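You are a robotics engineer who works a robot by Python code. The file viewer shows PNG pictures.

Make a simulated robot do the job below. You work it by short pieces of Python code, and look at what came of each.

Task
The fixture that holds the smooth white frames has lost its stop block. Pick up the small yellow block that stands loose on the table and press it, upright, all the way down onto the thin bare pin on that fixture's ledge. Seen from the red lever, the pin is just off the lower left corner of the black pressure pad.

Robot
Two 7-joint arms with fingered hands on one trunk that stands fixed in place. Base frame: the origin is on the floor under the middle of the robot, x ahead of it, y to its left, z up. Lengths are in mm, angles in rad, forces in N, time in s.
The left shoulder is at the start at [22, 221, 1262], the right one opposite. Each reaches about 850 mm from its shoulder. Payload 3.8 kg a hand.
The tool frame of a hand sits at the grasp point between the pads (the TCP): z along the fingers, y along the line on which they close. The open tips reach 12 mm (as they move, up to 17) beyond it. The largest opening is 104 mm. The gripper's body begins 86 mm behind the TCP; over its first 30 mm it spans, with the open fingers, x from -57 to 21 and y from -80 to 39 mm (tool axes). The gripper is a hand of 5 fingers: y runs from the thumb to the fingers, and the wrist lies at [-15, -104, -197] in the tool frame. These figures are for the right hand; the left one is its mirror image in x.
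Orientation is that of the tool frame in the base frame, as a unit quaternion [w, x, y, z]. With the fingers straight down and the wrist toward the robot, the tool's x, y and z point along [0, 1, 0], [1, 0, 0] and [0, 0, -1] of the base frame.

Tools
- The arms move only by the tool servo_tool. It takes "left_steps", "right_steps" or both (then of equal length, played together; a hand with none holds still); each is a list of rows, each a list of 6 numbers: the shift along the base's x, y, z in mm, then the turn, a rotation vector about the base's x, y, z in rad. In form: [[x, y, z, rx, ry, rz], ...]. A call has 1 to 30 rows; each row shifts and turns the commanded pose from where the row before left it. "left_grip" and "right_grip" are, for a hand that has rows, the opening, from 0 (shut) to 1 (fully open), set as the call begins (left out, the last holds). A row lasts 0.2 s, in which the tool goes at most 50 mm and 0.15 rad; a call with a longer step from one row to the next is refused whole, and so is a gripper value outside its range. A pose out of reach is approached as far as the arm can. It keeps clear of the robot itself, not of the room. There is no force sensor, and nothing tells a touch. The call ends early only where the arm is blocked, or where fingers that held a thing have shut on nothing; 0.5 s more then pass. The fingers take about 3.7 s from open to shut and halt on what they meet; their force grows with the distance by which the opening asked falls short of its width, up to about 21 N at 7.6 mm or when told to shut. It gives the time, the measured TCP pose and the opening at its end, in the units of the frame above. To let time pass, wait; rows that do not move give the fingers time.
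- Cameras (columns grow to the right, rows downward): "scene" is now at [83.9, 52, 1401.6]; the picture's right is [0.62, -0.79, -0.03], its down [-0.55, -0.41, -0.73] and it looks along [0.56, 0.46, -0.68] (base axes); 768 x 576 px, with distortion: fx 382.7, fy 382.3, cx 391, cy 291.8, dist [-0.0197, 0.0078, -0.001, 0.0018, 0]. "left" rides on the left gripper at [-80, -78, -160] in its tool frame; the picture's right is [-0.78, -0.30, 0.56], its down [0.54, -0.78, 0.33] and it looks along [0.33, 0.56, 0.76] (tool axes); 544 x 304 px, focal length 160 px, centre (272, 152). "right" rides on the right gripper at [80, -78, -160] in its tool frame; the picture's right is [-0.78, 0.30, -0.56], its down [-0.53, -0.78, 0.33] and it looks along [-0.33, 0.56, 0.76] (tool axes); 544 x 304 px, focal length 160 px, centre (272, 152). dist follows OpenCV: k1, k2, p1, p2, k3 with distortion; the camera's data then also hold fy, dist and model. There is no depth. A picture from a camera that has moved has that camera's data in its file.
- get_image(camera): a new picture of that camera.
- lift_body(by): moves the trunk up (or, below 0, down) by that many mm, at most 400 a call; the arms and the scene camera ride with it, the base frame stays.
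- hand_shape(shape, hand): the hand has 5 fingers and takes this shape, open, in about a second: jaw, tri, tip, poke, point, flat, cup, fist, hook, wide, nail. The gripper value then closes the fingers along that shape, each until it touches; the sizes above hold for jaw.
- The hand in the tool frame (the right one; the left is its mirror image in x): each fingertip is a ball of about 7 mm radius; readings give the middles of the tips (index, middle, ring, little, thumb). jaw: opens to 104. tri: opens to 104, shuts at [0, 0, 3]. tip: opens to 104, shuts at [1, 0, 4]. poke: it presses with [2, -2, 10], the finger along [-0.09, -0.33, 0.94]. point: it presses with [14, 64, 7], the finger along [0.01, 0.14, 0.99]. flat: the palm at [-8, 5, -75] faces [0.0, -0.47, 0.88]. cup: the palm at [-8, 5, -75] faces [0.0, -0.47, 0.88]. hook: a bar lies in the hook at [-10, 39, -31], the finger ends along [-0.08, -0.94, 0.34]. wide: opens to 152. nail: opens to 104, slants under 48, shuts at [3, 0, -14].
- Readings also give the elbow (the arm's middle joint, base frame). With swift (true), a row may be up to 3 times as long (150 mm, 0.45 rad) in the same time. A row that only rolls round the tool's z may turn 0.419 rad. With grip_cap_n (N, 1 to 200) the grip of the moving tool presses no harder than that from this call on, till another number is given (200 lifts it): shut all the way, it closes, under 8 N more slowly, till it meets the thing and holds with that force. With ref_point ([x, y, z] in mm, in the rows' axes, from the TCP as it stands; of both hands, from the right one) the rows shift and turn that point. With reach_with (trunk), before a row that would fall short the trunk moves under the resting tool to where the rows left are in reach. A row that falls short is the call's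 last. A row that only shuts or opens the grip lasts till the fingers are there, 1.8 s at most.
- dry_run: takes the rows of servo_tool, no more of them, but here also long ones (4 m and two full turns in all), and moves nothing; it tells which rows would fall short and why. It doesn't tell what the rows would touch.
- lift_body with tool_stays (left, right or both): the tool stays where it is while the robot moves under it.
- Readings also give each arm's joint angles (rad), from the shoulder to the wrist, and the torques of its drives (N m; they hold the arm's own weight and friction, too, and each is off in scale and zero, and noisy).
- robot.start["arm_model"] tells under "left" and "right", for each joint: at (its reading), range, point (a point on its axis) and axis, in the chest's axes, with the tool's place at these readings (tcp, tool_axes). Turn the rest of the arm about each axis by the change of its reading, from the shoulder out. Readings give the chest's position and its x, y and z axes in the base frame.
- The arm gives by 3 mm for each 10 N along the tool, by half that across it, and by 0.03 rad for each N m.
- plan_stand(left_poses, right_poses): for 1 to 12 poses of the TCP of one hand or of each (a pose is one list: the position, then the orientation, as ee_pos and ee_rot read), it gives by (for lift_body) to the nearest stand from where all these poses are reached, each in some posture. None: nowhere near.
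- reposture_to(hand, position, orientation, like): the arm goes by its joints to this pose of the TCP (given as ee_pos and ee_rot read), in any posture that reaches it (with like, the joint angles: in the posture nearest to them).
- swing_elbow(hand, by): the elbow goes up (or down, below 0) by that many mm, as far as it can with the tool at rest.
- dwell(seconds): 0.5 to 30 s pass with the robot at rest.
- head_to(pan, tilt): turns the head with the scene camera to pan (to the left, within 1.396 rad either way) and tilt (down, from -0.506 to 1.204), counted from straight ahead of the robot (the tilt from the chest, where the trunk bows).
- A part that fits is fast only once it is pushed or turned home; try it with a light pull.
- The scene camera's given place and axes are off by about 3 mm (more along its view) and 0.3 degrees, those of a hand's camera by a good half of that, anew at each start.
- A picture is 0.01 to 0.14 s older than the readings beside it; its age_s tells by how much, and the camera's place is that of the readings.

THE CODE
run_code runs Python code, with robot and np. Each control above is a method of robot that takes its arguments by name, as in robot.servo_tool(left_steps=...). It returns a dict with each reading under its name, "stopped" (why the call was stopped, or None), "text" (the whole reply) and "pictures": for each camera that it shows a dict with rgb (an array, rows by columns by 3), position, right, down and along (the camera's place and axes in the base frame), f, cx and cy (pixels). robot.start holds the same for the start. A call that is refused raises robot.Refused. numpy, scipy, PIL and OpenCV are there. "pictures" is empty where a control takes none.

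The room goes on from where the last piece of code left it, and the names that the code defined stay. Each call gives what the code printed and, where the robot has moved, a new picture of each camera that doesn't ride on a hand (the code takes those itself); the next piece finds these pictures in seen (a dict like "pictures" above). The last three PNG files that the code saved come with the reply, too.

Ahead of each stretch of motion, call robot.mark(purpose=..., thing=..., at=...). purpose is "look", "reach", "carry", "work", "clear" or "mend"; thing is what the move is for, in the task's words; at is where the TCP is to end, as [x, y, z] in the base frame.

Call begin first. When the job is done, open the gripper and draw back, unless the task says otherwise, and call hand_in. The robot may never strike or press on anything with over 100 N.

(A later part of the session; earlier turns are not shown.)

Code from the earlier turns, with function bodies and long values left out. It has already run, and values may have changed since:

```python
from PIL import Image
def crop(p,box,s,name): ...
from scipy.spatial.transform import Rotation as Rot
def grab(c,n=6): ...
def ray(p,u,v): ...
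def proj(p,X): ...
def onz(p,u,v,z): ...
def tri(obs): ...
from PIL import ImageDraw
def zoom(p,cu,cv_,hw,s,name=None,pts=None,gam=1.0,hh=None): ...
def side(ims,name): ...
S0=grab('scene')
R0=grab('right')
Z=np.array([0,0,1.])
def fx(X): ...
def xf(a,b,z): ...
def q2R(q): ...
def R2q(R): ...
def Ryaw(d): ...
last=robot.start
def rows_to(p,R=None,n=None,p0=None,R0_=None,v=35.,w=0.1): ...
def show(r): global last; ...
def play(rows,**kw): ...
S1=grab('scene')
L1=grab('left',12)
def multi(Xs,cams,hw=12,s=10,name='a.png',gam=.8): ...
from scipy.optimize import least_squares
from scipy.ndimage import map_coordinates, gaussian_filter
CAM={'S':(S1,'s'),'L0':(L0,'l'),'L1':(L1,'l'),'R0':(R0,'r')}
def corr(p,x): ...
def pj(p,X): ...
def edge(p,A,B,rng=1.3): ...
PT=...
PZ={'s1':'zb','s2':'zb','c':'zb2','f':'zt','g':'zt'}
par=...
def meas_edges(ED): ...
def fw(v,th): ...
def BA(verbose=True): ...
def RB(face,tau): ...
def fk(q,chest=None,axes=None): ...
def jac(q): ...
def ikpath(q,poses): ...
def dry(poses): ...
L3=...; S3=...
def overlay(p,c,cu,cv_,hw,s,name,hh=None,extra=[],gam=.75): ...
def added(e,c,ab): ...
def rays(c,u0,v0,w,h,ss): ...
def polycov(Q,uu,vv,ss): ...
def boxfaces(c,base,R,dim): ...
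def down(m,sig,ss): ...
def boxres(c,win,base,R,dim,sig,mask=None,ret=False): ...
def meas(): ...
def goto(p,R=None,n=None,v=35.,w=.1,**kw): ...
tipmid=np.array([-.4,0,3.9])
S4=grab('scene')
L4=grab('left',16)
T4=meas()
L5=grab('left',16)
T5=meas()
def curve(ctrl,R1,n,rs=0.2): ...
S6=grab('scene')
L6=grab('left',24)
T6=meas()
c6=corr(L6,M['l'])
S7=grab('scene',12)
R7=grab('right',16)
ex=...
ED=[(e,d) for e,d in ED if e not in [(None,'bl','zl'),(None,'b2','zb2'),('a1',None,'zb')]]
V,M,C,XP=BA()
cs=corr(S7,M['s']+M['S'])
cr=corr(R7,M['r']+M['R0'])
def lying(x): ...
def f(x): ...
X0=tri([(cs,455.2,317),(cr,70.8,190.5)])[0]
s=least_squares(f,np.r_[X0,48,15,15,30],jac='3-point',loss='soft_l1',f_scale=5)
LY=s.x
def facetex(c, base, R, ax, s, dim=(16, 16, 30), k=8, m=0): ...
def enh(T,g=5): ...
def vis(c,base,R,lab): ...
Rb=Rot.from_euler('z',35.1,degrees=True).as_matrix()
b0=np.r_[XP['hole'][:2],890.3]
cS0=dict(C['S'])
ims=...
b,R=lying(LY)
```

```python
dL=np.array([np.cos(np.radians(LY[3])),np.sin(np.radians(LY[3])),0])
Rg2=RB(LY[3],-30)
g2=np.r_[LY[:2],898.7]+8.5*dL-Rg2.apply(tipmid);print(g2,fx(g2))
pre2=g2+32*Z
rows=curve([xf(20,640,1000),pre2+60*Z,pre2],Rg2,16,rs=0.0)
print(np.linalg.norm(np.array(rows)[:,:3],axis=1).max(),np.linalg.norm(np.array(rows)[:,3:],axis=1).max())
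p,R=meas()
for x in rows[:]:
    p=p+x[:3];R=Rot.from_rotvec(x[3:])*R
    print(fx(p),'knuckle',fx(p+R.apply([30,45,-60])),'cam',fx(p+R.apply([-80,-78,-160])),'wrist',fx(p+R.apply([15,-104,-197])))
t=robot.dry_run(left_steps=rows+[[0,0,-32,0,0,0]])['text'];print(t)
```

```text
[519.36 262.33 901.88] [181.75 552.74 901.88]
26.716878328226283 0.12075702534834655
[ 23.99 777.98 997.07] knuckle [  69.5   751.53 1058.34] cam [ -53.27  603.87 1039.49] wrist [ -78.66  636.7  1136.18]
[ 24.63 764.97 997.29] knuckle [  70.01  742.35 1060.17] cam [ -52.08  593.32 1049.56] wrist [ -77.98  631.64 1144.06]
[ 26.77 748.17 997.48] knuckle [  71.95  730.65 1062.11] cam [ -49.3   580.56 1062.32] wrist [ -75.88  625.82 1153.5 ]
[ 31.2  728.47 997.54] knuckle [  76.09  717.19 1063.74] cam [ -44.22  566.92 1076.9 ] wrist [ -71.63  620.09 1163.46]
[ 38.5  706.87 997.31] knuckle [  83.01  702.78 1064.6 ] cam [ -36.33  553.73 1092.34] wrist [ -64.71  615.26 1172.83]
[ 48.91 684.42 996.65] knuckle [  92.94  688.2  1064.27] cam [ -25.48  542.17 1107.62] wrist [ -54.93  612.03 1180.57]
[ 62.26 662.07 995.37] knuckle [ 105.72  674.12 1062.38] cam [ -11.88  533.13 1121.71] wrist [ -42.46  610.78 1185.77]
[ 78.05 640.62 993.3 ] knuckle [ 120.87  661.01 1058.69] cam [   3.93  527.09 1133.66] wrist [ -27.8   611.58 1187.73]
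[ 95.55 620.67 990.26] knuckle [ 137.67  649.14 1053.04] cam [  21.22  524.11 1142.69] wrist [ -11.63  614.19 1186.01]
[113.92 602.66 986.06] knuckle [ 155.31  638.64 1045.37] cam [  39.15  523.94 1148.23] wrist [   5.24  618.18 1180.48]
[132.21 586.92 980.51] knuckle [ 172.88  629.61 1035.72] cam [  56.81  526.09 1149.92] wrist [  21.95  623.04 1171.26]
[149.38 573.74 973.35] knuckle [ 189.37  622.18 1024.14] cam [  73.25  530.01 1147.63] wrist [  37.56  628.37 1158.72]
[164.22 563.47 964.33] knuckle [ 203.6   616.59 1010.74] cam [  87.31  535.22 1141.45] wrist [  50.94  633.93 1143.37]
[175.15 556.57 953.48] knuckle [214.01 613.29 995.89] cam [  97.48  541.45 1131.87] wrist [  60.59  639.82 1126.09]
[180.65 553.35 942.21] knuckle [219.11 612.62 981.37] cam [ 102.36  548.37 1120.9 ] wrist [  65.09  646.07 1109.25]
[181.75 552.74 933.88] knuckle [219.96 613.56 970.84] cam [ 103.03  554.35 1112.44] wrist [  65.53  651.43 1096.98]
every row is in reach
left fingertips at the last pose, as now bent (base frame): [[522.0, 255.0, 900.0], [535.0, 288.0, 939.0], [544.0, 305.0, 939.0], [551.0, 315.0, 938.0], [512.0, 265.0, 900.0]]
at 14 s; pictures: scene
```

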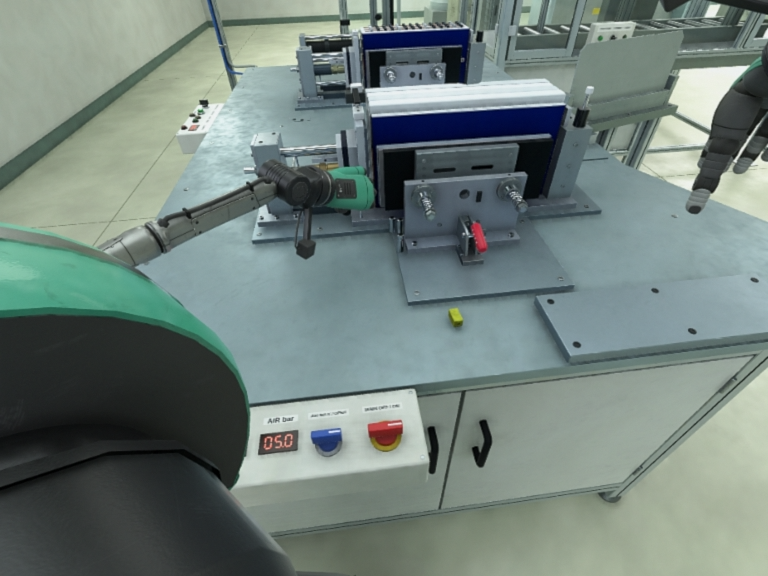

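```python
Xs,e=tri([(C['S'],430.5,216.5),(C['L6'],227,44),(C['L0'],283.5,101)]);print(fx(Xs),e)
Xl,e=tri([(C['S'],483,248),(C['R0'],105,120),(C['L0'],316,82)]);print(fx(Xl),e)
p,R=meas()
for x in rows+[[0,0,-32,0,0,0]]:
    p=p+x[:3];R=Rot.from_rotvec(x[3:])*R
    print(R.inv().apply(Xs-p),R.inv().apply(Xl-p))
```

```text
[ 162.43  691.35 1016.1 ] [0.31, 0.72, 0.66]
[253.39 645.42 969.31] [1.77, 2.49, 0.81]
[-40.71 138.08 -79.43] [-105.74  229.26  -85.01]
[-37.22 137.26 -67.36] [-102.94  228.09  -69.17]
[-30.83 134.99 -52.96] [-97.1  225.39 -49.8 ]
[-20.81 130.61 -38.09] [-87.25 220.48 -28.98]
[ -6.99 123.64 -24.83] [-72.96 212.92  -9.  ]
[ 10.13 113.94 -15.15] [-54.55 202.59   7.87]
[ 29.37 101.72 -10.63] [-33.08 189.75  19.76]
[ 49.13  87.48 -12.13] [-10.15 174.9   25.49]
[ 67.65  71.9  -19.77] [ 12.38 158.76  24.64]
[ 83.28  55.7  -32.93] [ 32.68 142.07  17.6 ]
[ 94.7   39.69 -50.44] [ 49.19 125.64   5.36]
[101.04  24.71 -70.78] [ 60.71 110.33 -10.66]
[101.89  11.79 -92.28] [ 66.5   97.16 -28.79]
[  97.3     2.32 -113.04] [ 66.26  87.52 -47.08]
[  88.61   -2.34 -130.3 ] [ 61.06  82.75 -62.67]
[  80.06   -3.12 -141.16] [ 54.81  81.9  -72.56]
[  64.06   -3.12 -168.88] [  38.81   81.9  -100.27]
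at 14 s; pictures: none, as the robot has not moved
```

```python
robot.mark(purpose='mend',thing='small yellow block',at=[float(x) for x in g2])
r=play(rows,left_grip=0.28)
S8=grab('scene',8);L8=grab('left',30);T8=meas();c8=corr(L8,M['l']);crop(L8,(0,0,544,304),2,'a.png')
b,R=lying(LY)
tips=[T8[0]+T8[1].apply(t) for t in last['left_fingertips']]
pts=np.concatenate(boxfaces(c8,b,R,[16,16,30])+[pj(c8,np.array(tips))])
zoom(L8,285,180,30,14,'b.png',pts=pts,gam=.8)
side(vis(c8,b,R,'L8')+ims[4:8],'c.png')
```

```text
stopped None t 17.5 pos [519.8, 262.4, 933.7] cmd [518.77 261.41 935.09] roterr(deg) [-0.14  0.09 -0.05] w 28.7
 tips [[0.7, 23.5, 4.1], [8.2, -4.2, -47.6], [24.7, -6.8, -55.3], [36.3, -8.3, -61.3], [0.3, -21.9, 3.2]]
 q [0.668, 0.73, -0.426, 1.196, 1.592, -1.36, -0.499] tau [13.83, 4.81, 5.7, 4.36, 0.8, 0.2, -0.01] elbow [175.2, 405.5, 1093.5] chest [-18.4, -0.1, 1263.0]
at 18 s; pictures: scene, a.png, b.png, c.png
```

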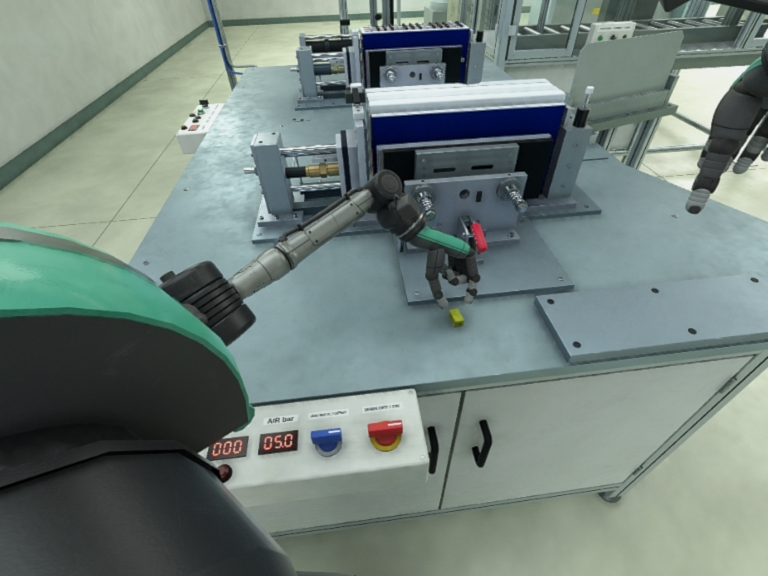

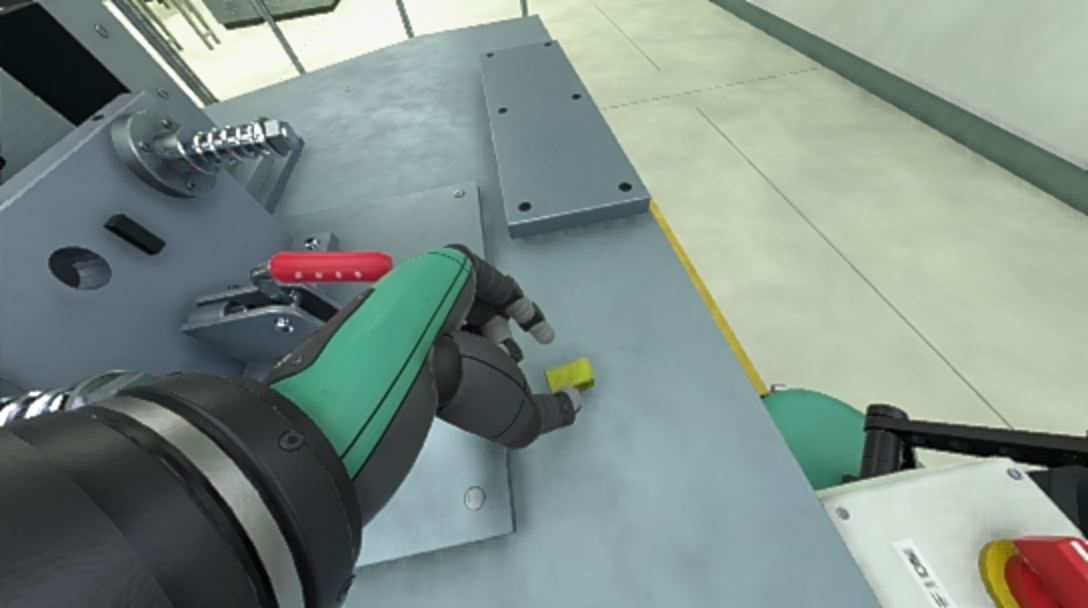

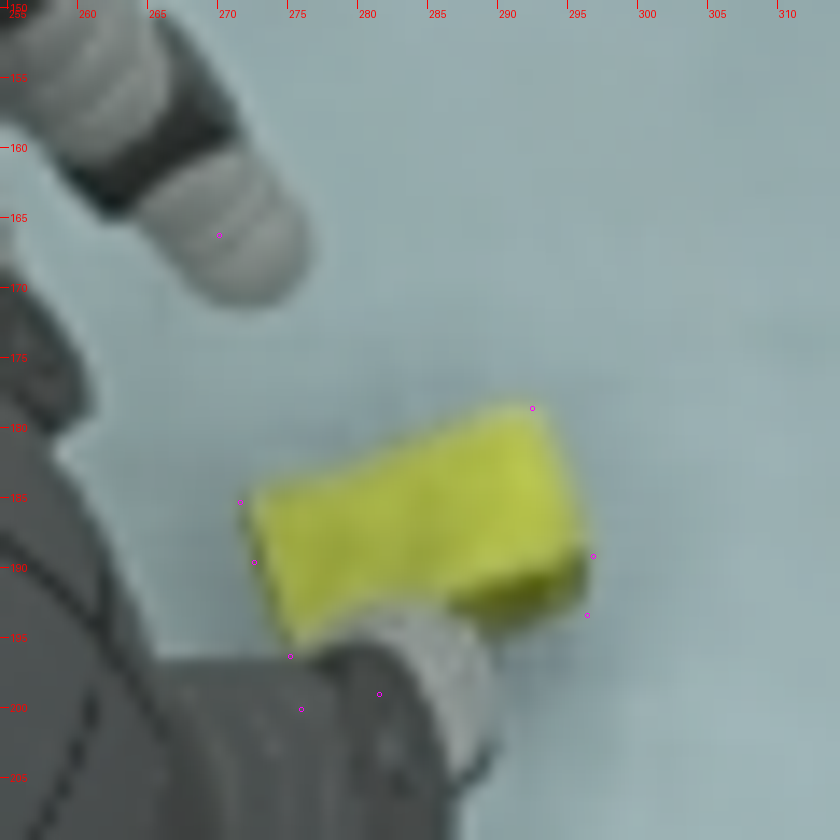

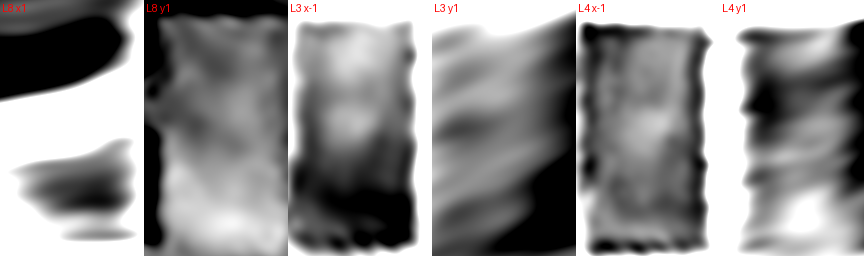

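```python
def polymask(win,polys):
    u0,v0,w,h=win;im=Image.new('L',(w,h),1);d=ImageDraw.Draw(im)
    for P_ in polys: d.polygon([(u-u0,v-v0) for u,v in P_],fill=0)
    return np.array(im)>0
win=(268,174,33,26);mk=polymask(win,[[(266,195),(275,195),(281,191),(288,191),(292,197),(292,205),(266,205)]])
def f(x):
    b,R=lying(x);return np.r_[boxres(c8,win,b,R,x[4:7],(.5,1.),mk),boxres(cs,(443,304,24,27),b+[x[7],x[8],0],R,x[4:7],(.5,1.)),boxres(cr,(56,176,30,29),b+[x[9],x[10],0],R,x[4:7],(.5,1.)),x[7:]*30,(x[2]-898.2)*60]
s=least_squares(f,np.r_[LY,0,0,0,0],jac='3-point',loss='soft_l1',f_scale=5);print(s.x);LY2=s.x[:7]
dL=np.array([np.cos(np.radians(LY2[3])),np.sin(np.radians(LY2[3])),0])
Rg2=RB(LY2[3],-30);tipmid=np.array([0,0,3.7])
g2=np.r_[LY2[:2],898.9]+8.3*dL-Rg2.apply(tipmid);print(g2)
r=goto(g2,Rg2,n=5)
print('err',meas()[0]-g2,np.degrees((meas()[1]*Rg2.inv()).as_rotvec()))
S9=grab('scene',8);L9=grab('left',30);T9=meas();c9=corr(L9,M['l']);cs9=corr(S9,M['s']+M['S'])
b,R=lying(LY2)
tips=np.array([T9[0]+T9[1].apply(t) for t in last['left_fingertips']]);print('tips in block',(tips[[0,4]]-b)@R)
side([zoom(L9,283,183,25,12,pts=np.concatenate(boxfaces(c9,b,R,[16,16,30])+[pj(c9,tips)]),gam=.8),zoom(S9,455,305,25,12,pts=np.concatenate(boxfaces(cs9,b,R,[16,16,30])+[pj(cs9,tips)]),gam=.8)],'b.png')
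side(vis(c9,b,R,'L9')+ims[4:8],'c.png')
```

```text
[512.85 253.28 898.23  51.85  15.7   16.02  30.4    0.01   0.78  -0.19
   0.57]
[519.12 261.26 902.1 ]
stopped None t 18.8 pos [518.5, 259.6, 902.3] cmd [518.08 260.27 903.5 ] roterr(deg) [-0.28  0.2   0.06] w 28.8
 tips [[0.7, 23.5, 4.1], [8.2, -4.2, -47.6], [24.7, -6.8, -55.3], [36.3, -8.3, -61.3], [0.0, -23.1, 2.9]]
 q [0.649, 0.695, -0.435, 1.131, 1.578, -1.326, -0.565] tau [13.48, 4.99, 5.07, 4.57, 0.7, 0.29, 0.04] elbow [177.4, 399.5, 1084.4] chest [-18.5, -0.1, 1263.0]
err [-0.62 -1.66  0.2 ] [-0.13  0.11  0.11]
tips in block [[-24.05   0.17  22.25]
 [ 22.55   1.56  22.16]]
at 19 s; pictures: scene, b.png, c.png
```

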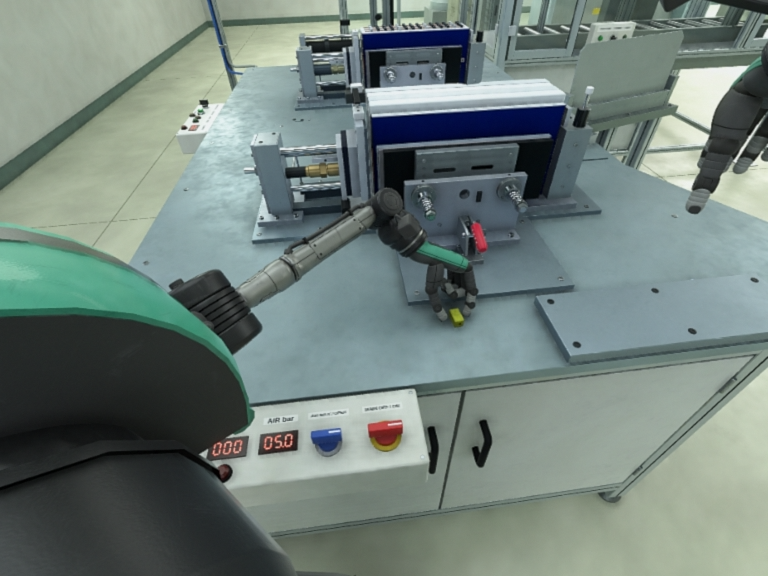

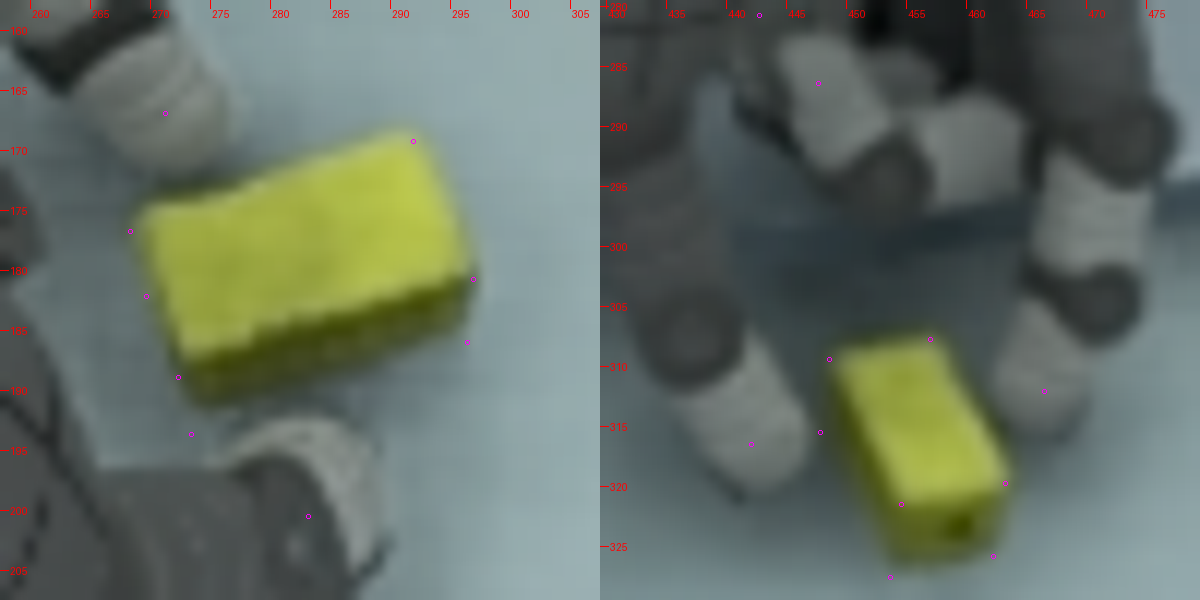

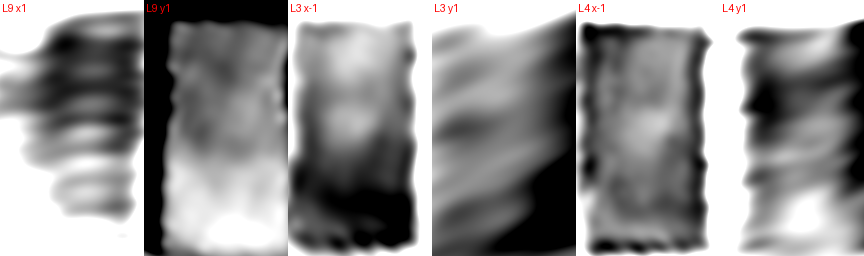

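```python
def chan(p,k,lo=None,hi=None):
    a=p['f32']@np.array(k);lo=0 if lo is None else lo;hi=200 if hi is None else hi
    return dict(rgb=np.uint8(np.clip((a-lo)/(hi-lo)*255,0,255))[...,None].repeat(3,2))
Yk=[.299,.587,.114]
side([zoom(chan(L9,Yk,110,190),283,180,18,11),zoom(chan(L8,Yk,110,190),284,187,18,11),zoom(chan(R7,Yk,100,180),70,190,18,11)],'a.png')
side([zoom(chan(L9,Yk,40,110),283,180,18,11),zoom(chan(L4,Yk,50,120),283,180,18,11),zoom(chan(L3,Yk,50,130),305,184,18,11)],'b.png')
side([zoom(chan(S9,Yk,40,110),455,318,13,15),zoom(chan(S8,Yk,40,110),455,318,13,15),zoom(chan(S0,Yk,40,180),302,292,13,15)],'c.png')
```

```text
at 19 s; pictures: a.png, b.png, c.png
```

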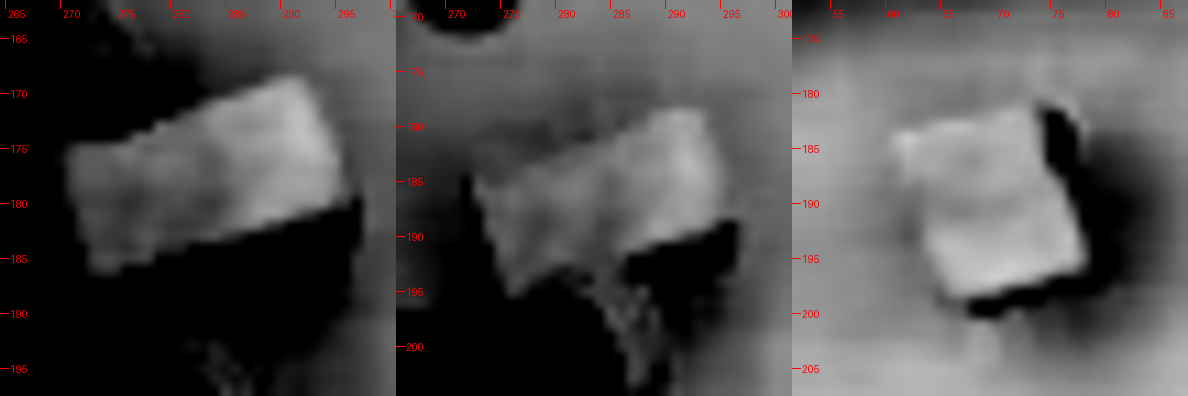

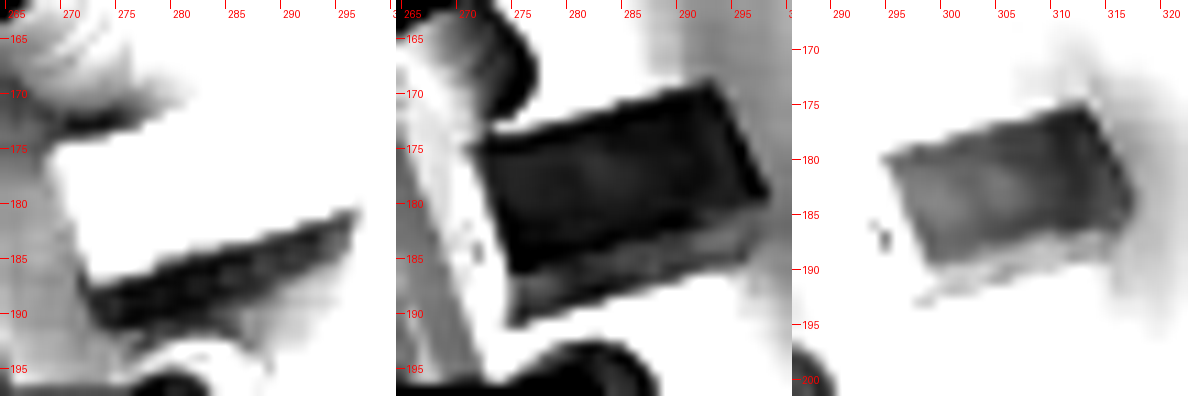

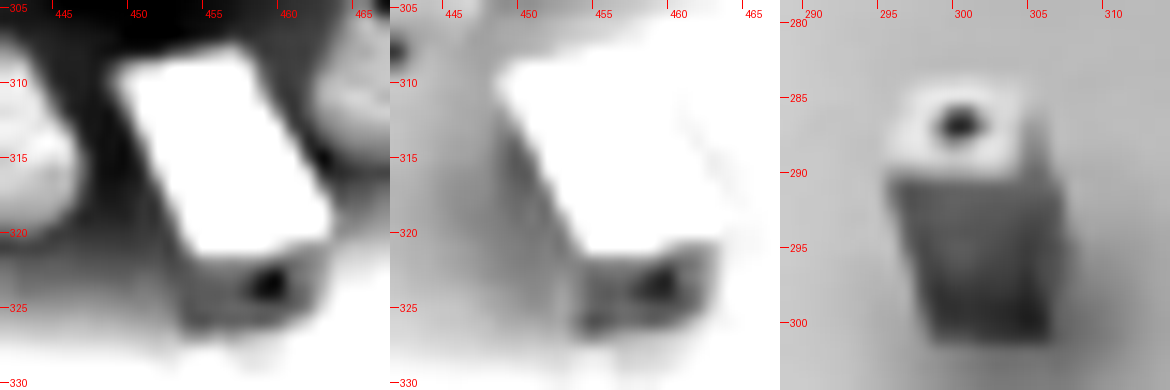

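```python
def straight(c,base,R,k=12,lab=''):
    # picture resampled on the plane through the block axis that faces the camera
    up=R[:,2];n=c['position']-base-15*up;n-=up*(n@up);n/=np.linalg.norm(n);rt=np.cross(up,n)
    xs=np.arange(-14,14,1/k);zs=np.arange(42,-12,-1/k*1.3)
    q=pj(c,base+xs[None,:,None]*rt+zs[:,None,None]*up)
    a=np.stack([map_coordinates(c['f32'][...,i],[q[...,1],q[...,0]],order=3) for i in range(3)],-1)
    im=Image.fromarray(np.uint8(np.clip((a-10)*1.45,0,255)));ImageDraw.Draw(im).text((2,2),lab,fill='red');return im
b,R=lying(LY2)
side([straight(cS0,b0,Rb,9,'S0'),straight(C['L1'],b0,Rb,9,'L1'),straight(C['L3'],b0,Rb,9,'L3'),straight(corr(L4,M['l']),b0,Rb,9,'L4'),straight(corr(L5,M['l']),b0,Rb,9,'L5')],'a.png')
side([straight(cs,b,R,9,'S7'),straight(cs9,b,R,9,'S9'),straight(cr,b,R,9,'R7'),straight(c8,b,R,9,'L8'),straight(c9,b,R,9,'L9')],'b.png')
```

```text
at 19 s; pictures: a.png, b.png
```

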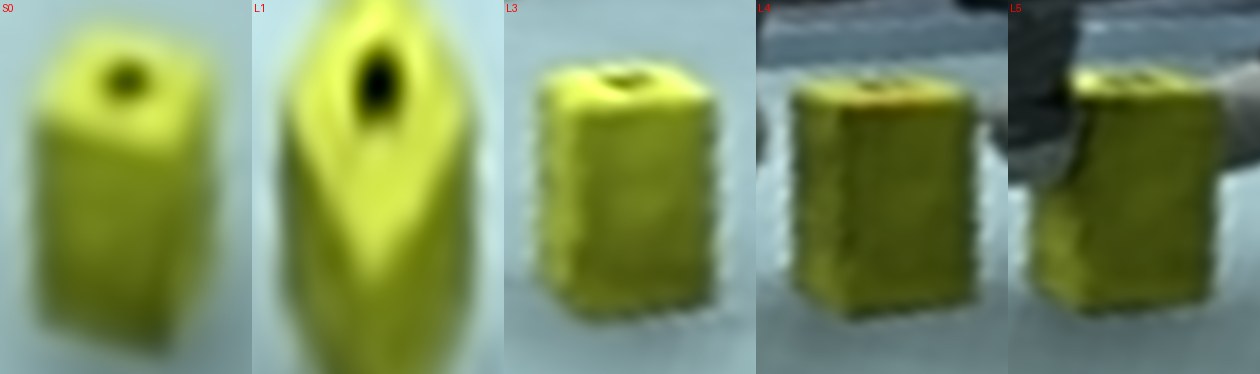

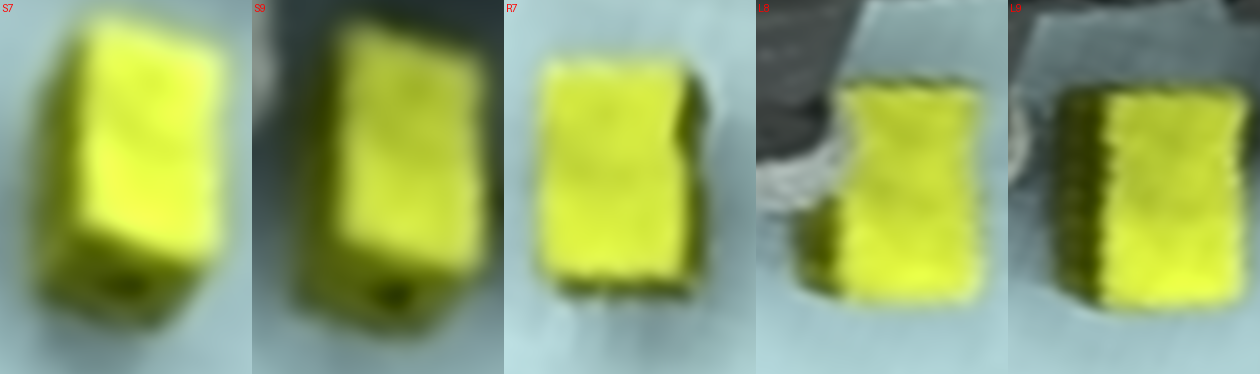

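```python
uL=np.array([dL[1],-dL[0],0])
r=play([list(np.r_[0.7*uL+0.5*dL-0.3*Z,0,0,0])]+[[0]*6]*5,left_grip=0.0,grip_cap_n=5)
S10=grab('scene',8);L10=grab('left',24);T10=meas();c10=corr(L10,M['l']);cs10=corr(S10,M['s']+M['S'])
tips=np.array([T10[0]+T10[1].apply(t) for t in last['left_fingertips']]);print('tips in block',(tips[[0,4]]-b)@R)
side([zoom(L10,283,183,25,12,pts=np.concatenate(boxfaces(c10,b,R,[16,16,30])+[pj(c10,tips)]),gam=.8),zoom(S10,455,305,25,12,pts=np.concatenate(boxfaces(cs10,b,R,[16,16,30])+[pj(cs10,tips)]),gam=.8)],'b.png')
side([zoom(chan(L1,[0,0,1],0,200),306,189,12,20),zoom(chan(cS0,[0,0,1],0,200),302,292,12,20)],'a.png')
```

```text
stopped None t 21.0 pos [519.7, 259.7, 901.9] cmd [518.94 260.23 903.2 ] roterr(deg) [-0.28  0.2   0.06] w 11.4
 tips [[-0.8, 12.5, 4.2], [7.8, -3.7, -52.5], [25.1, -6.1, -59.4], [37.6, -6.7, -65.9], [0.4, -16.1, 2.2]]
 q [0.653, 0.691, -0.436, 1.129, 1.576, -1.325, -0.564] tau [13.13, 5.0, 4.95, 4.49, 0.8, 0.27, 0.0] elbow [177.4, 399.5, 1084.4] chest [-18.6, -0.1, 1263.0]
tips in block [[-13.93   0.44  21.7 ]
 [ 14.67   1.56  23.69]]
at 21 s; pictures: scene, b.png, a.png
```

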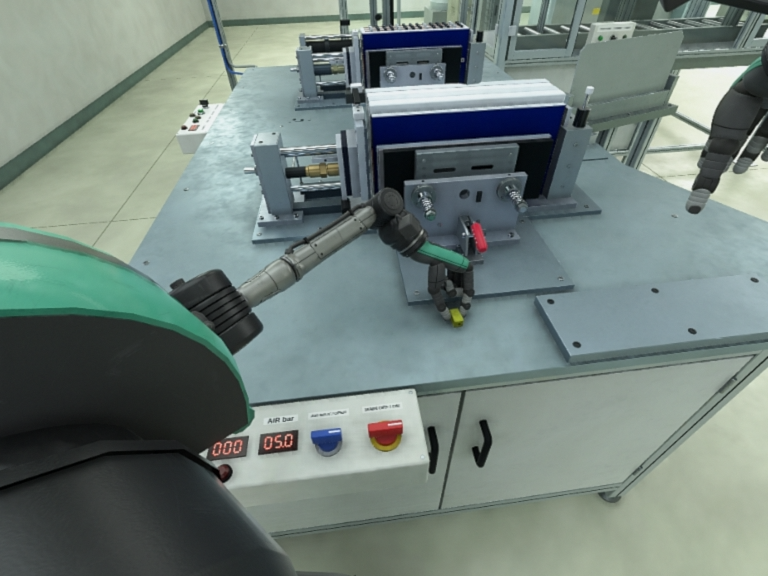

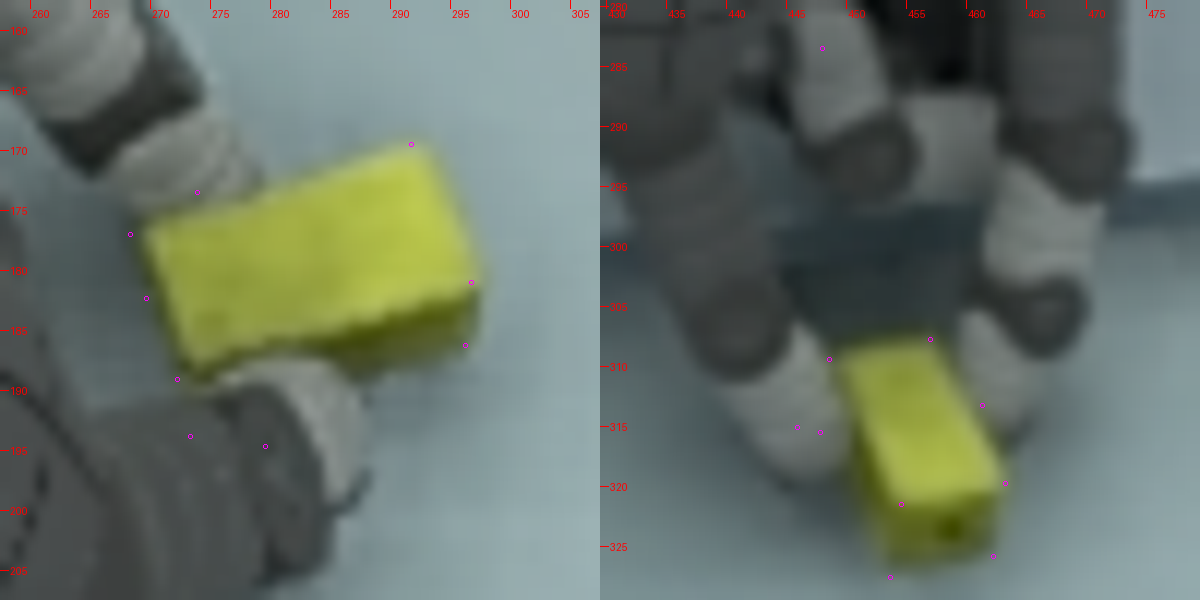

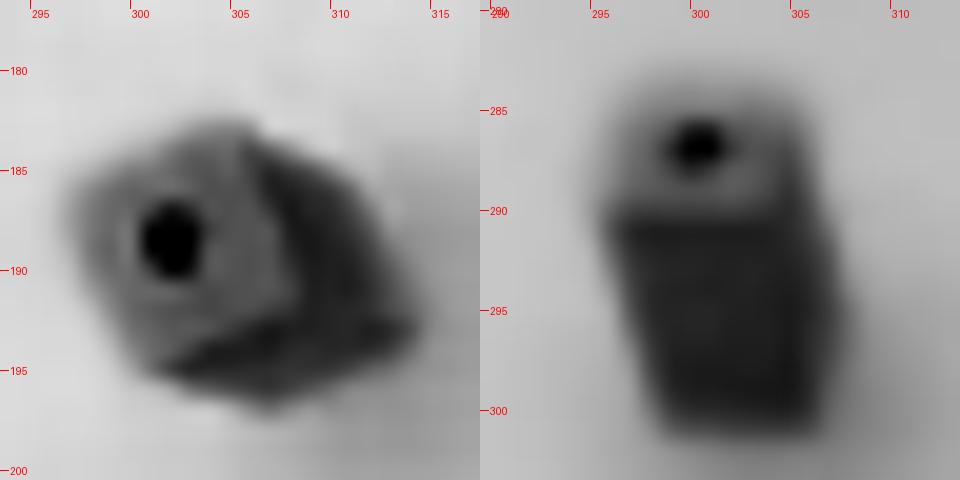

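```python
robot.mark(purpose='carry',thing='small yellow block',at=[float(x) for x in xf(38,862,962)])
r=play([[0,0,z,0,0,0] for z in (5,8,8,8,6)])
S11=grab('scene',8);L11=grab('left',24);R11=grab('right',12);T11=meas();c11=corr(L11,M['l']);cs11=corr(S11,M['s']+M['S']);cr11=corr(R11,M['r']+M['R0'])
tips=np.array([T11[0]+T11[1].apply(t) for t in last['left_fingertips']]);bb=b+35*Z;print('tips in block',(tips[[0,4]]-bb)@R)
side([zoom(L11,283,183,25,12,pts=np.concatenate(boxfaces(c11,bb,R,[16,16,30])+[pj(c11,tips)]),gam=.8),zoom(S11,457,295,25,12,pts=np.concatenate(boxfaces(cs11,bb,R,[16,16,30])+[pj(cs11,tips)]),gam=.8)],'b.png')
zoom(R11,60,170,50,8,'a.png',pts=np.concatenate(boxfaces(cr11,bb,R,[16,16,30])+[pj(cr11,tips)]))
```

```text
stopped None t 22.4 pos [519.2, 259.5, 937.5] cmd [518.94 260.23 938.2 ] roterr(deg) [-0.28 -0.05  0.11] w 11.4
 tips [[-0.8, 12.5, 4.2], [7.8, -3.7, -52.5], [25.1, -6.1, -59.4], [37.6, -6.7, -65.9], [0.4, -16.1, 2.2]]
 q [0.667, 0.728, -0.419, 1.208, 1.583, -1.363, -0.487] tau [13.88, 4.88, 5.48, 4.36, 0.87, 0.24, 0.06] elbow [175.1, 407.0, 1095.6] chest [-18.5, -0.1, 1263.0]
tips in block [[-13.67   1.07  21.26]
 [ 14.94   2.11  23.22]]
at 22 s; pictures: scene, b.png, a.png
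```

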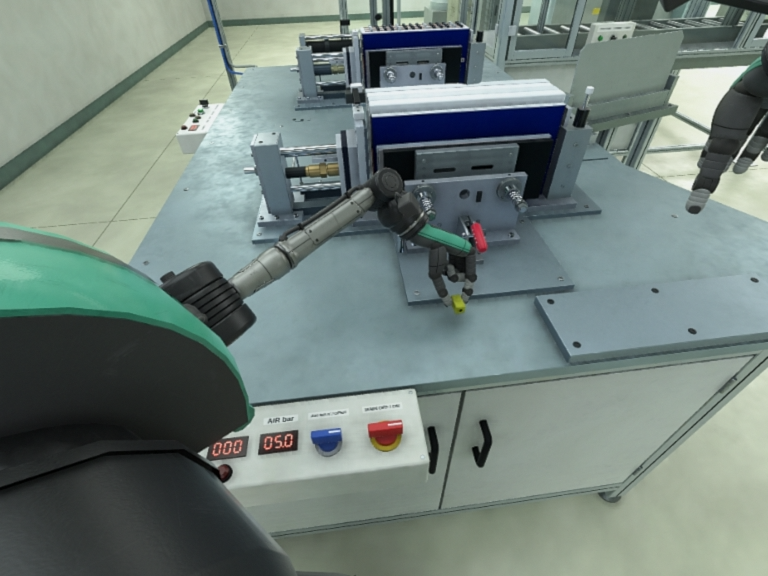

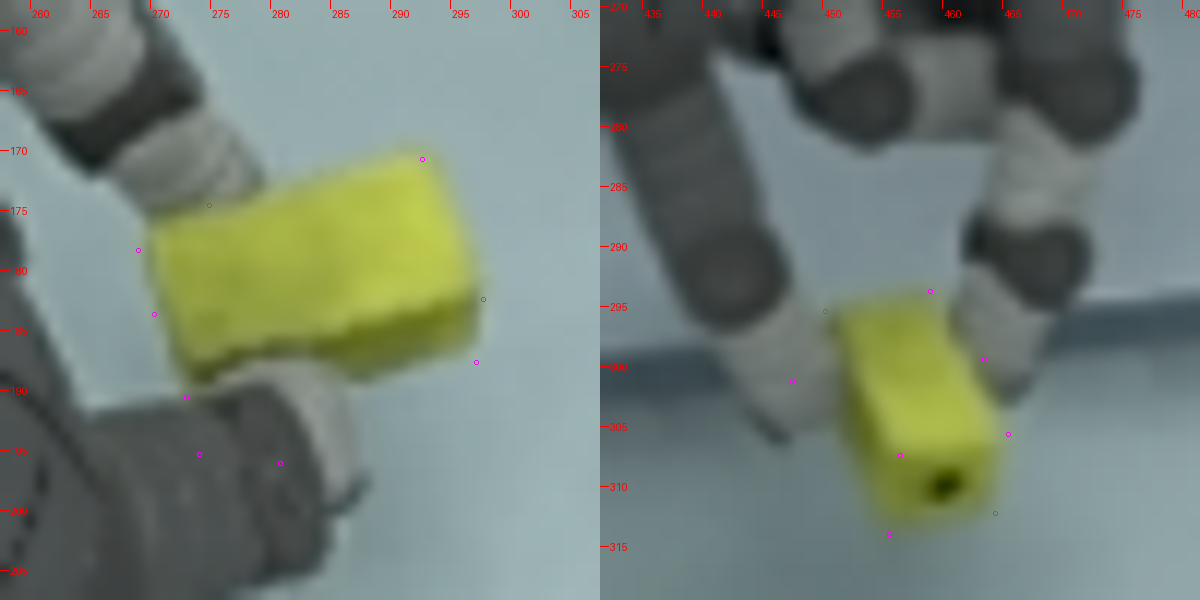

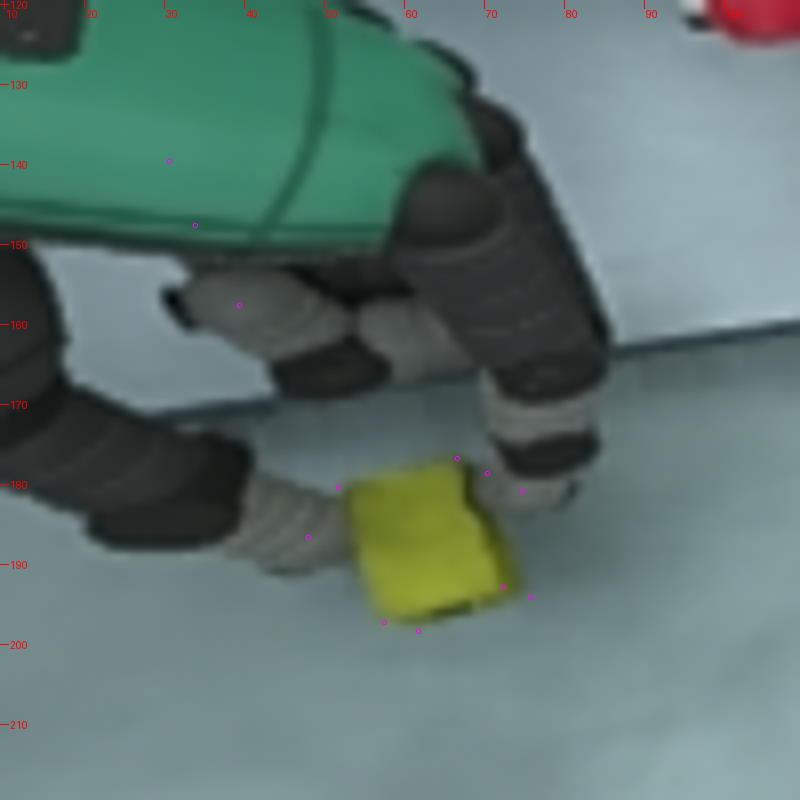

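```python
r=robot.get_image(camera='left');print(r['text']);print(r.keys())
Bt=np.array([[-0.7761,-0.2954,0.5571],[0.5343,-0.7773,0.3322],[0.3349,0.5555,0.761]]).T
uu_,_,vv_=np.linalg.svd(Bt);Bt=uu_@vv_;ct=np.array([-80,-78,-160.])
def tool_of(p):
    B=np.stack([p['right'],p['down'],p['along']],1);R=Rot.from_matrix(B@Bt.T);return p['position']-R.apply(ct),R
for n,p,T in [('4',L4,T4),('5',L5,T5),('6',L6,T6),('8',L8,T8),('9',L9,T9),('10',L10,T10),('11',L11,T11),('now',r['pictures']['left'],T11)]:
    a,b_=tool_of(p);print(n,a,T[0],T[1].inv().apply(a-T[0]),np.degrees((T[1].inv()*b_).as_rotvec()))
for p in (R0,R7,R11): print(p['position'],p['along']*100)
multi([XP[k] for k in ('s1','s2','h1','h2','h')],[L8,L9,L10,L11],name='a.png')
Xk=onz(C['S'],654,290.5,911);Xm=onz(C['S'],692,331.5,911);Xn=onz(C['S'],753,280,911);Xo=onz(C['S'],509,174.5,1044);Xp=onz(C['S'],675,216,890.5)
multi([Xk,Xm,Xn,Xo,Xp],[S1,R0,L10,L11],name='b.png')
```

```text
taken
dict_keys(['stopped', 'text', 'taken', 'pictures'])
4 [384.95 514.28 916.28] [384.1 514.5 915.5] [ 0.96  0.67 -0.03] [-0.04 -0.08  0.22]
5 [384.09 514.48 917.  ] [383.9 513.4 916.5] [ 0.87 -0.78  0.31] [-0.06 -0.01  0.22]
6 [574.99 539.88 997.1 ] [573.1 539.1 996.9] [1.32 0.79 1.36] [ 0.03 -0.13 -0.08]
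8 [519.31 262.59 933.35] [519.8 262.4 933.7] [ 0.04 -0.5   0.38] [-0.13 -0.02  0.04]
9 [519.25 260.31 903.13] [518.5 259.6 902.3] [ 0.47  0.15 -1.23] [-0.08  0.05  0.11]
10 [519.18 260.19 903.65] [519.7 259.7 901.9] [-0.83 -0.71 -1.55] [-0.04  0.04  0.08]
11 [521.04 259.08 938.19] [519.2 259.5 937.5] [ 0.35  1.71 -0.99] [-0.03 -0.09  0.04]
now [521.04 259.08 938.19] [519.2 259.5 937.5] [ 0.35  1.71 -0.99] [-0.03 -0.09  0.04]
[ 509.8  103.7 1359.3] [ 55.61 -33.41 -76.1 ]
[ 509.9  103.4 1359.3] [ 55.58 -33.43 -76.12]
[ 509.6  103.5 1359.4] [ 55.6  -33.41 -76.11]
at 22 s; pictures: a.png, b.png
```

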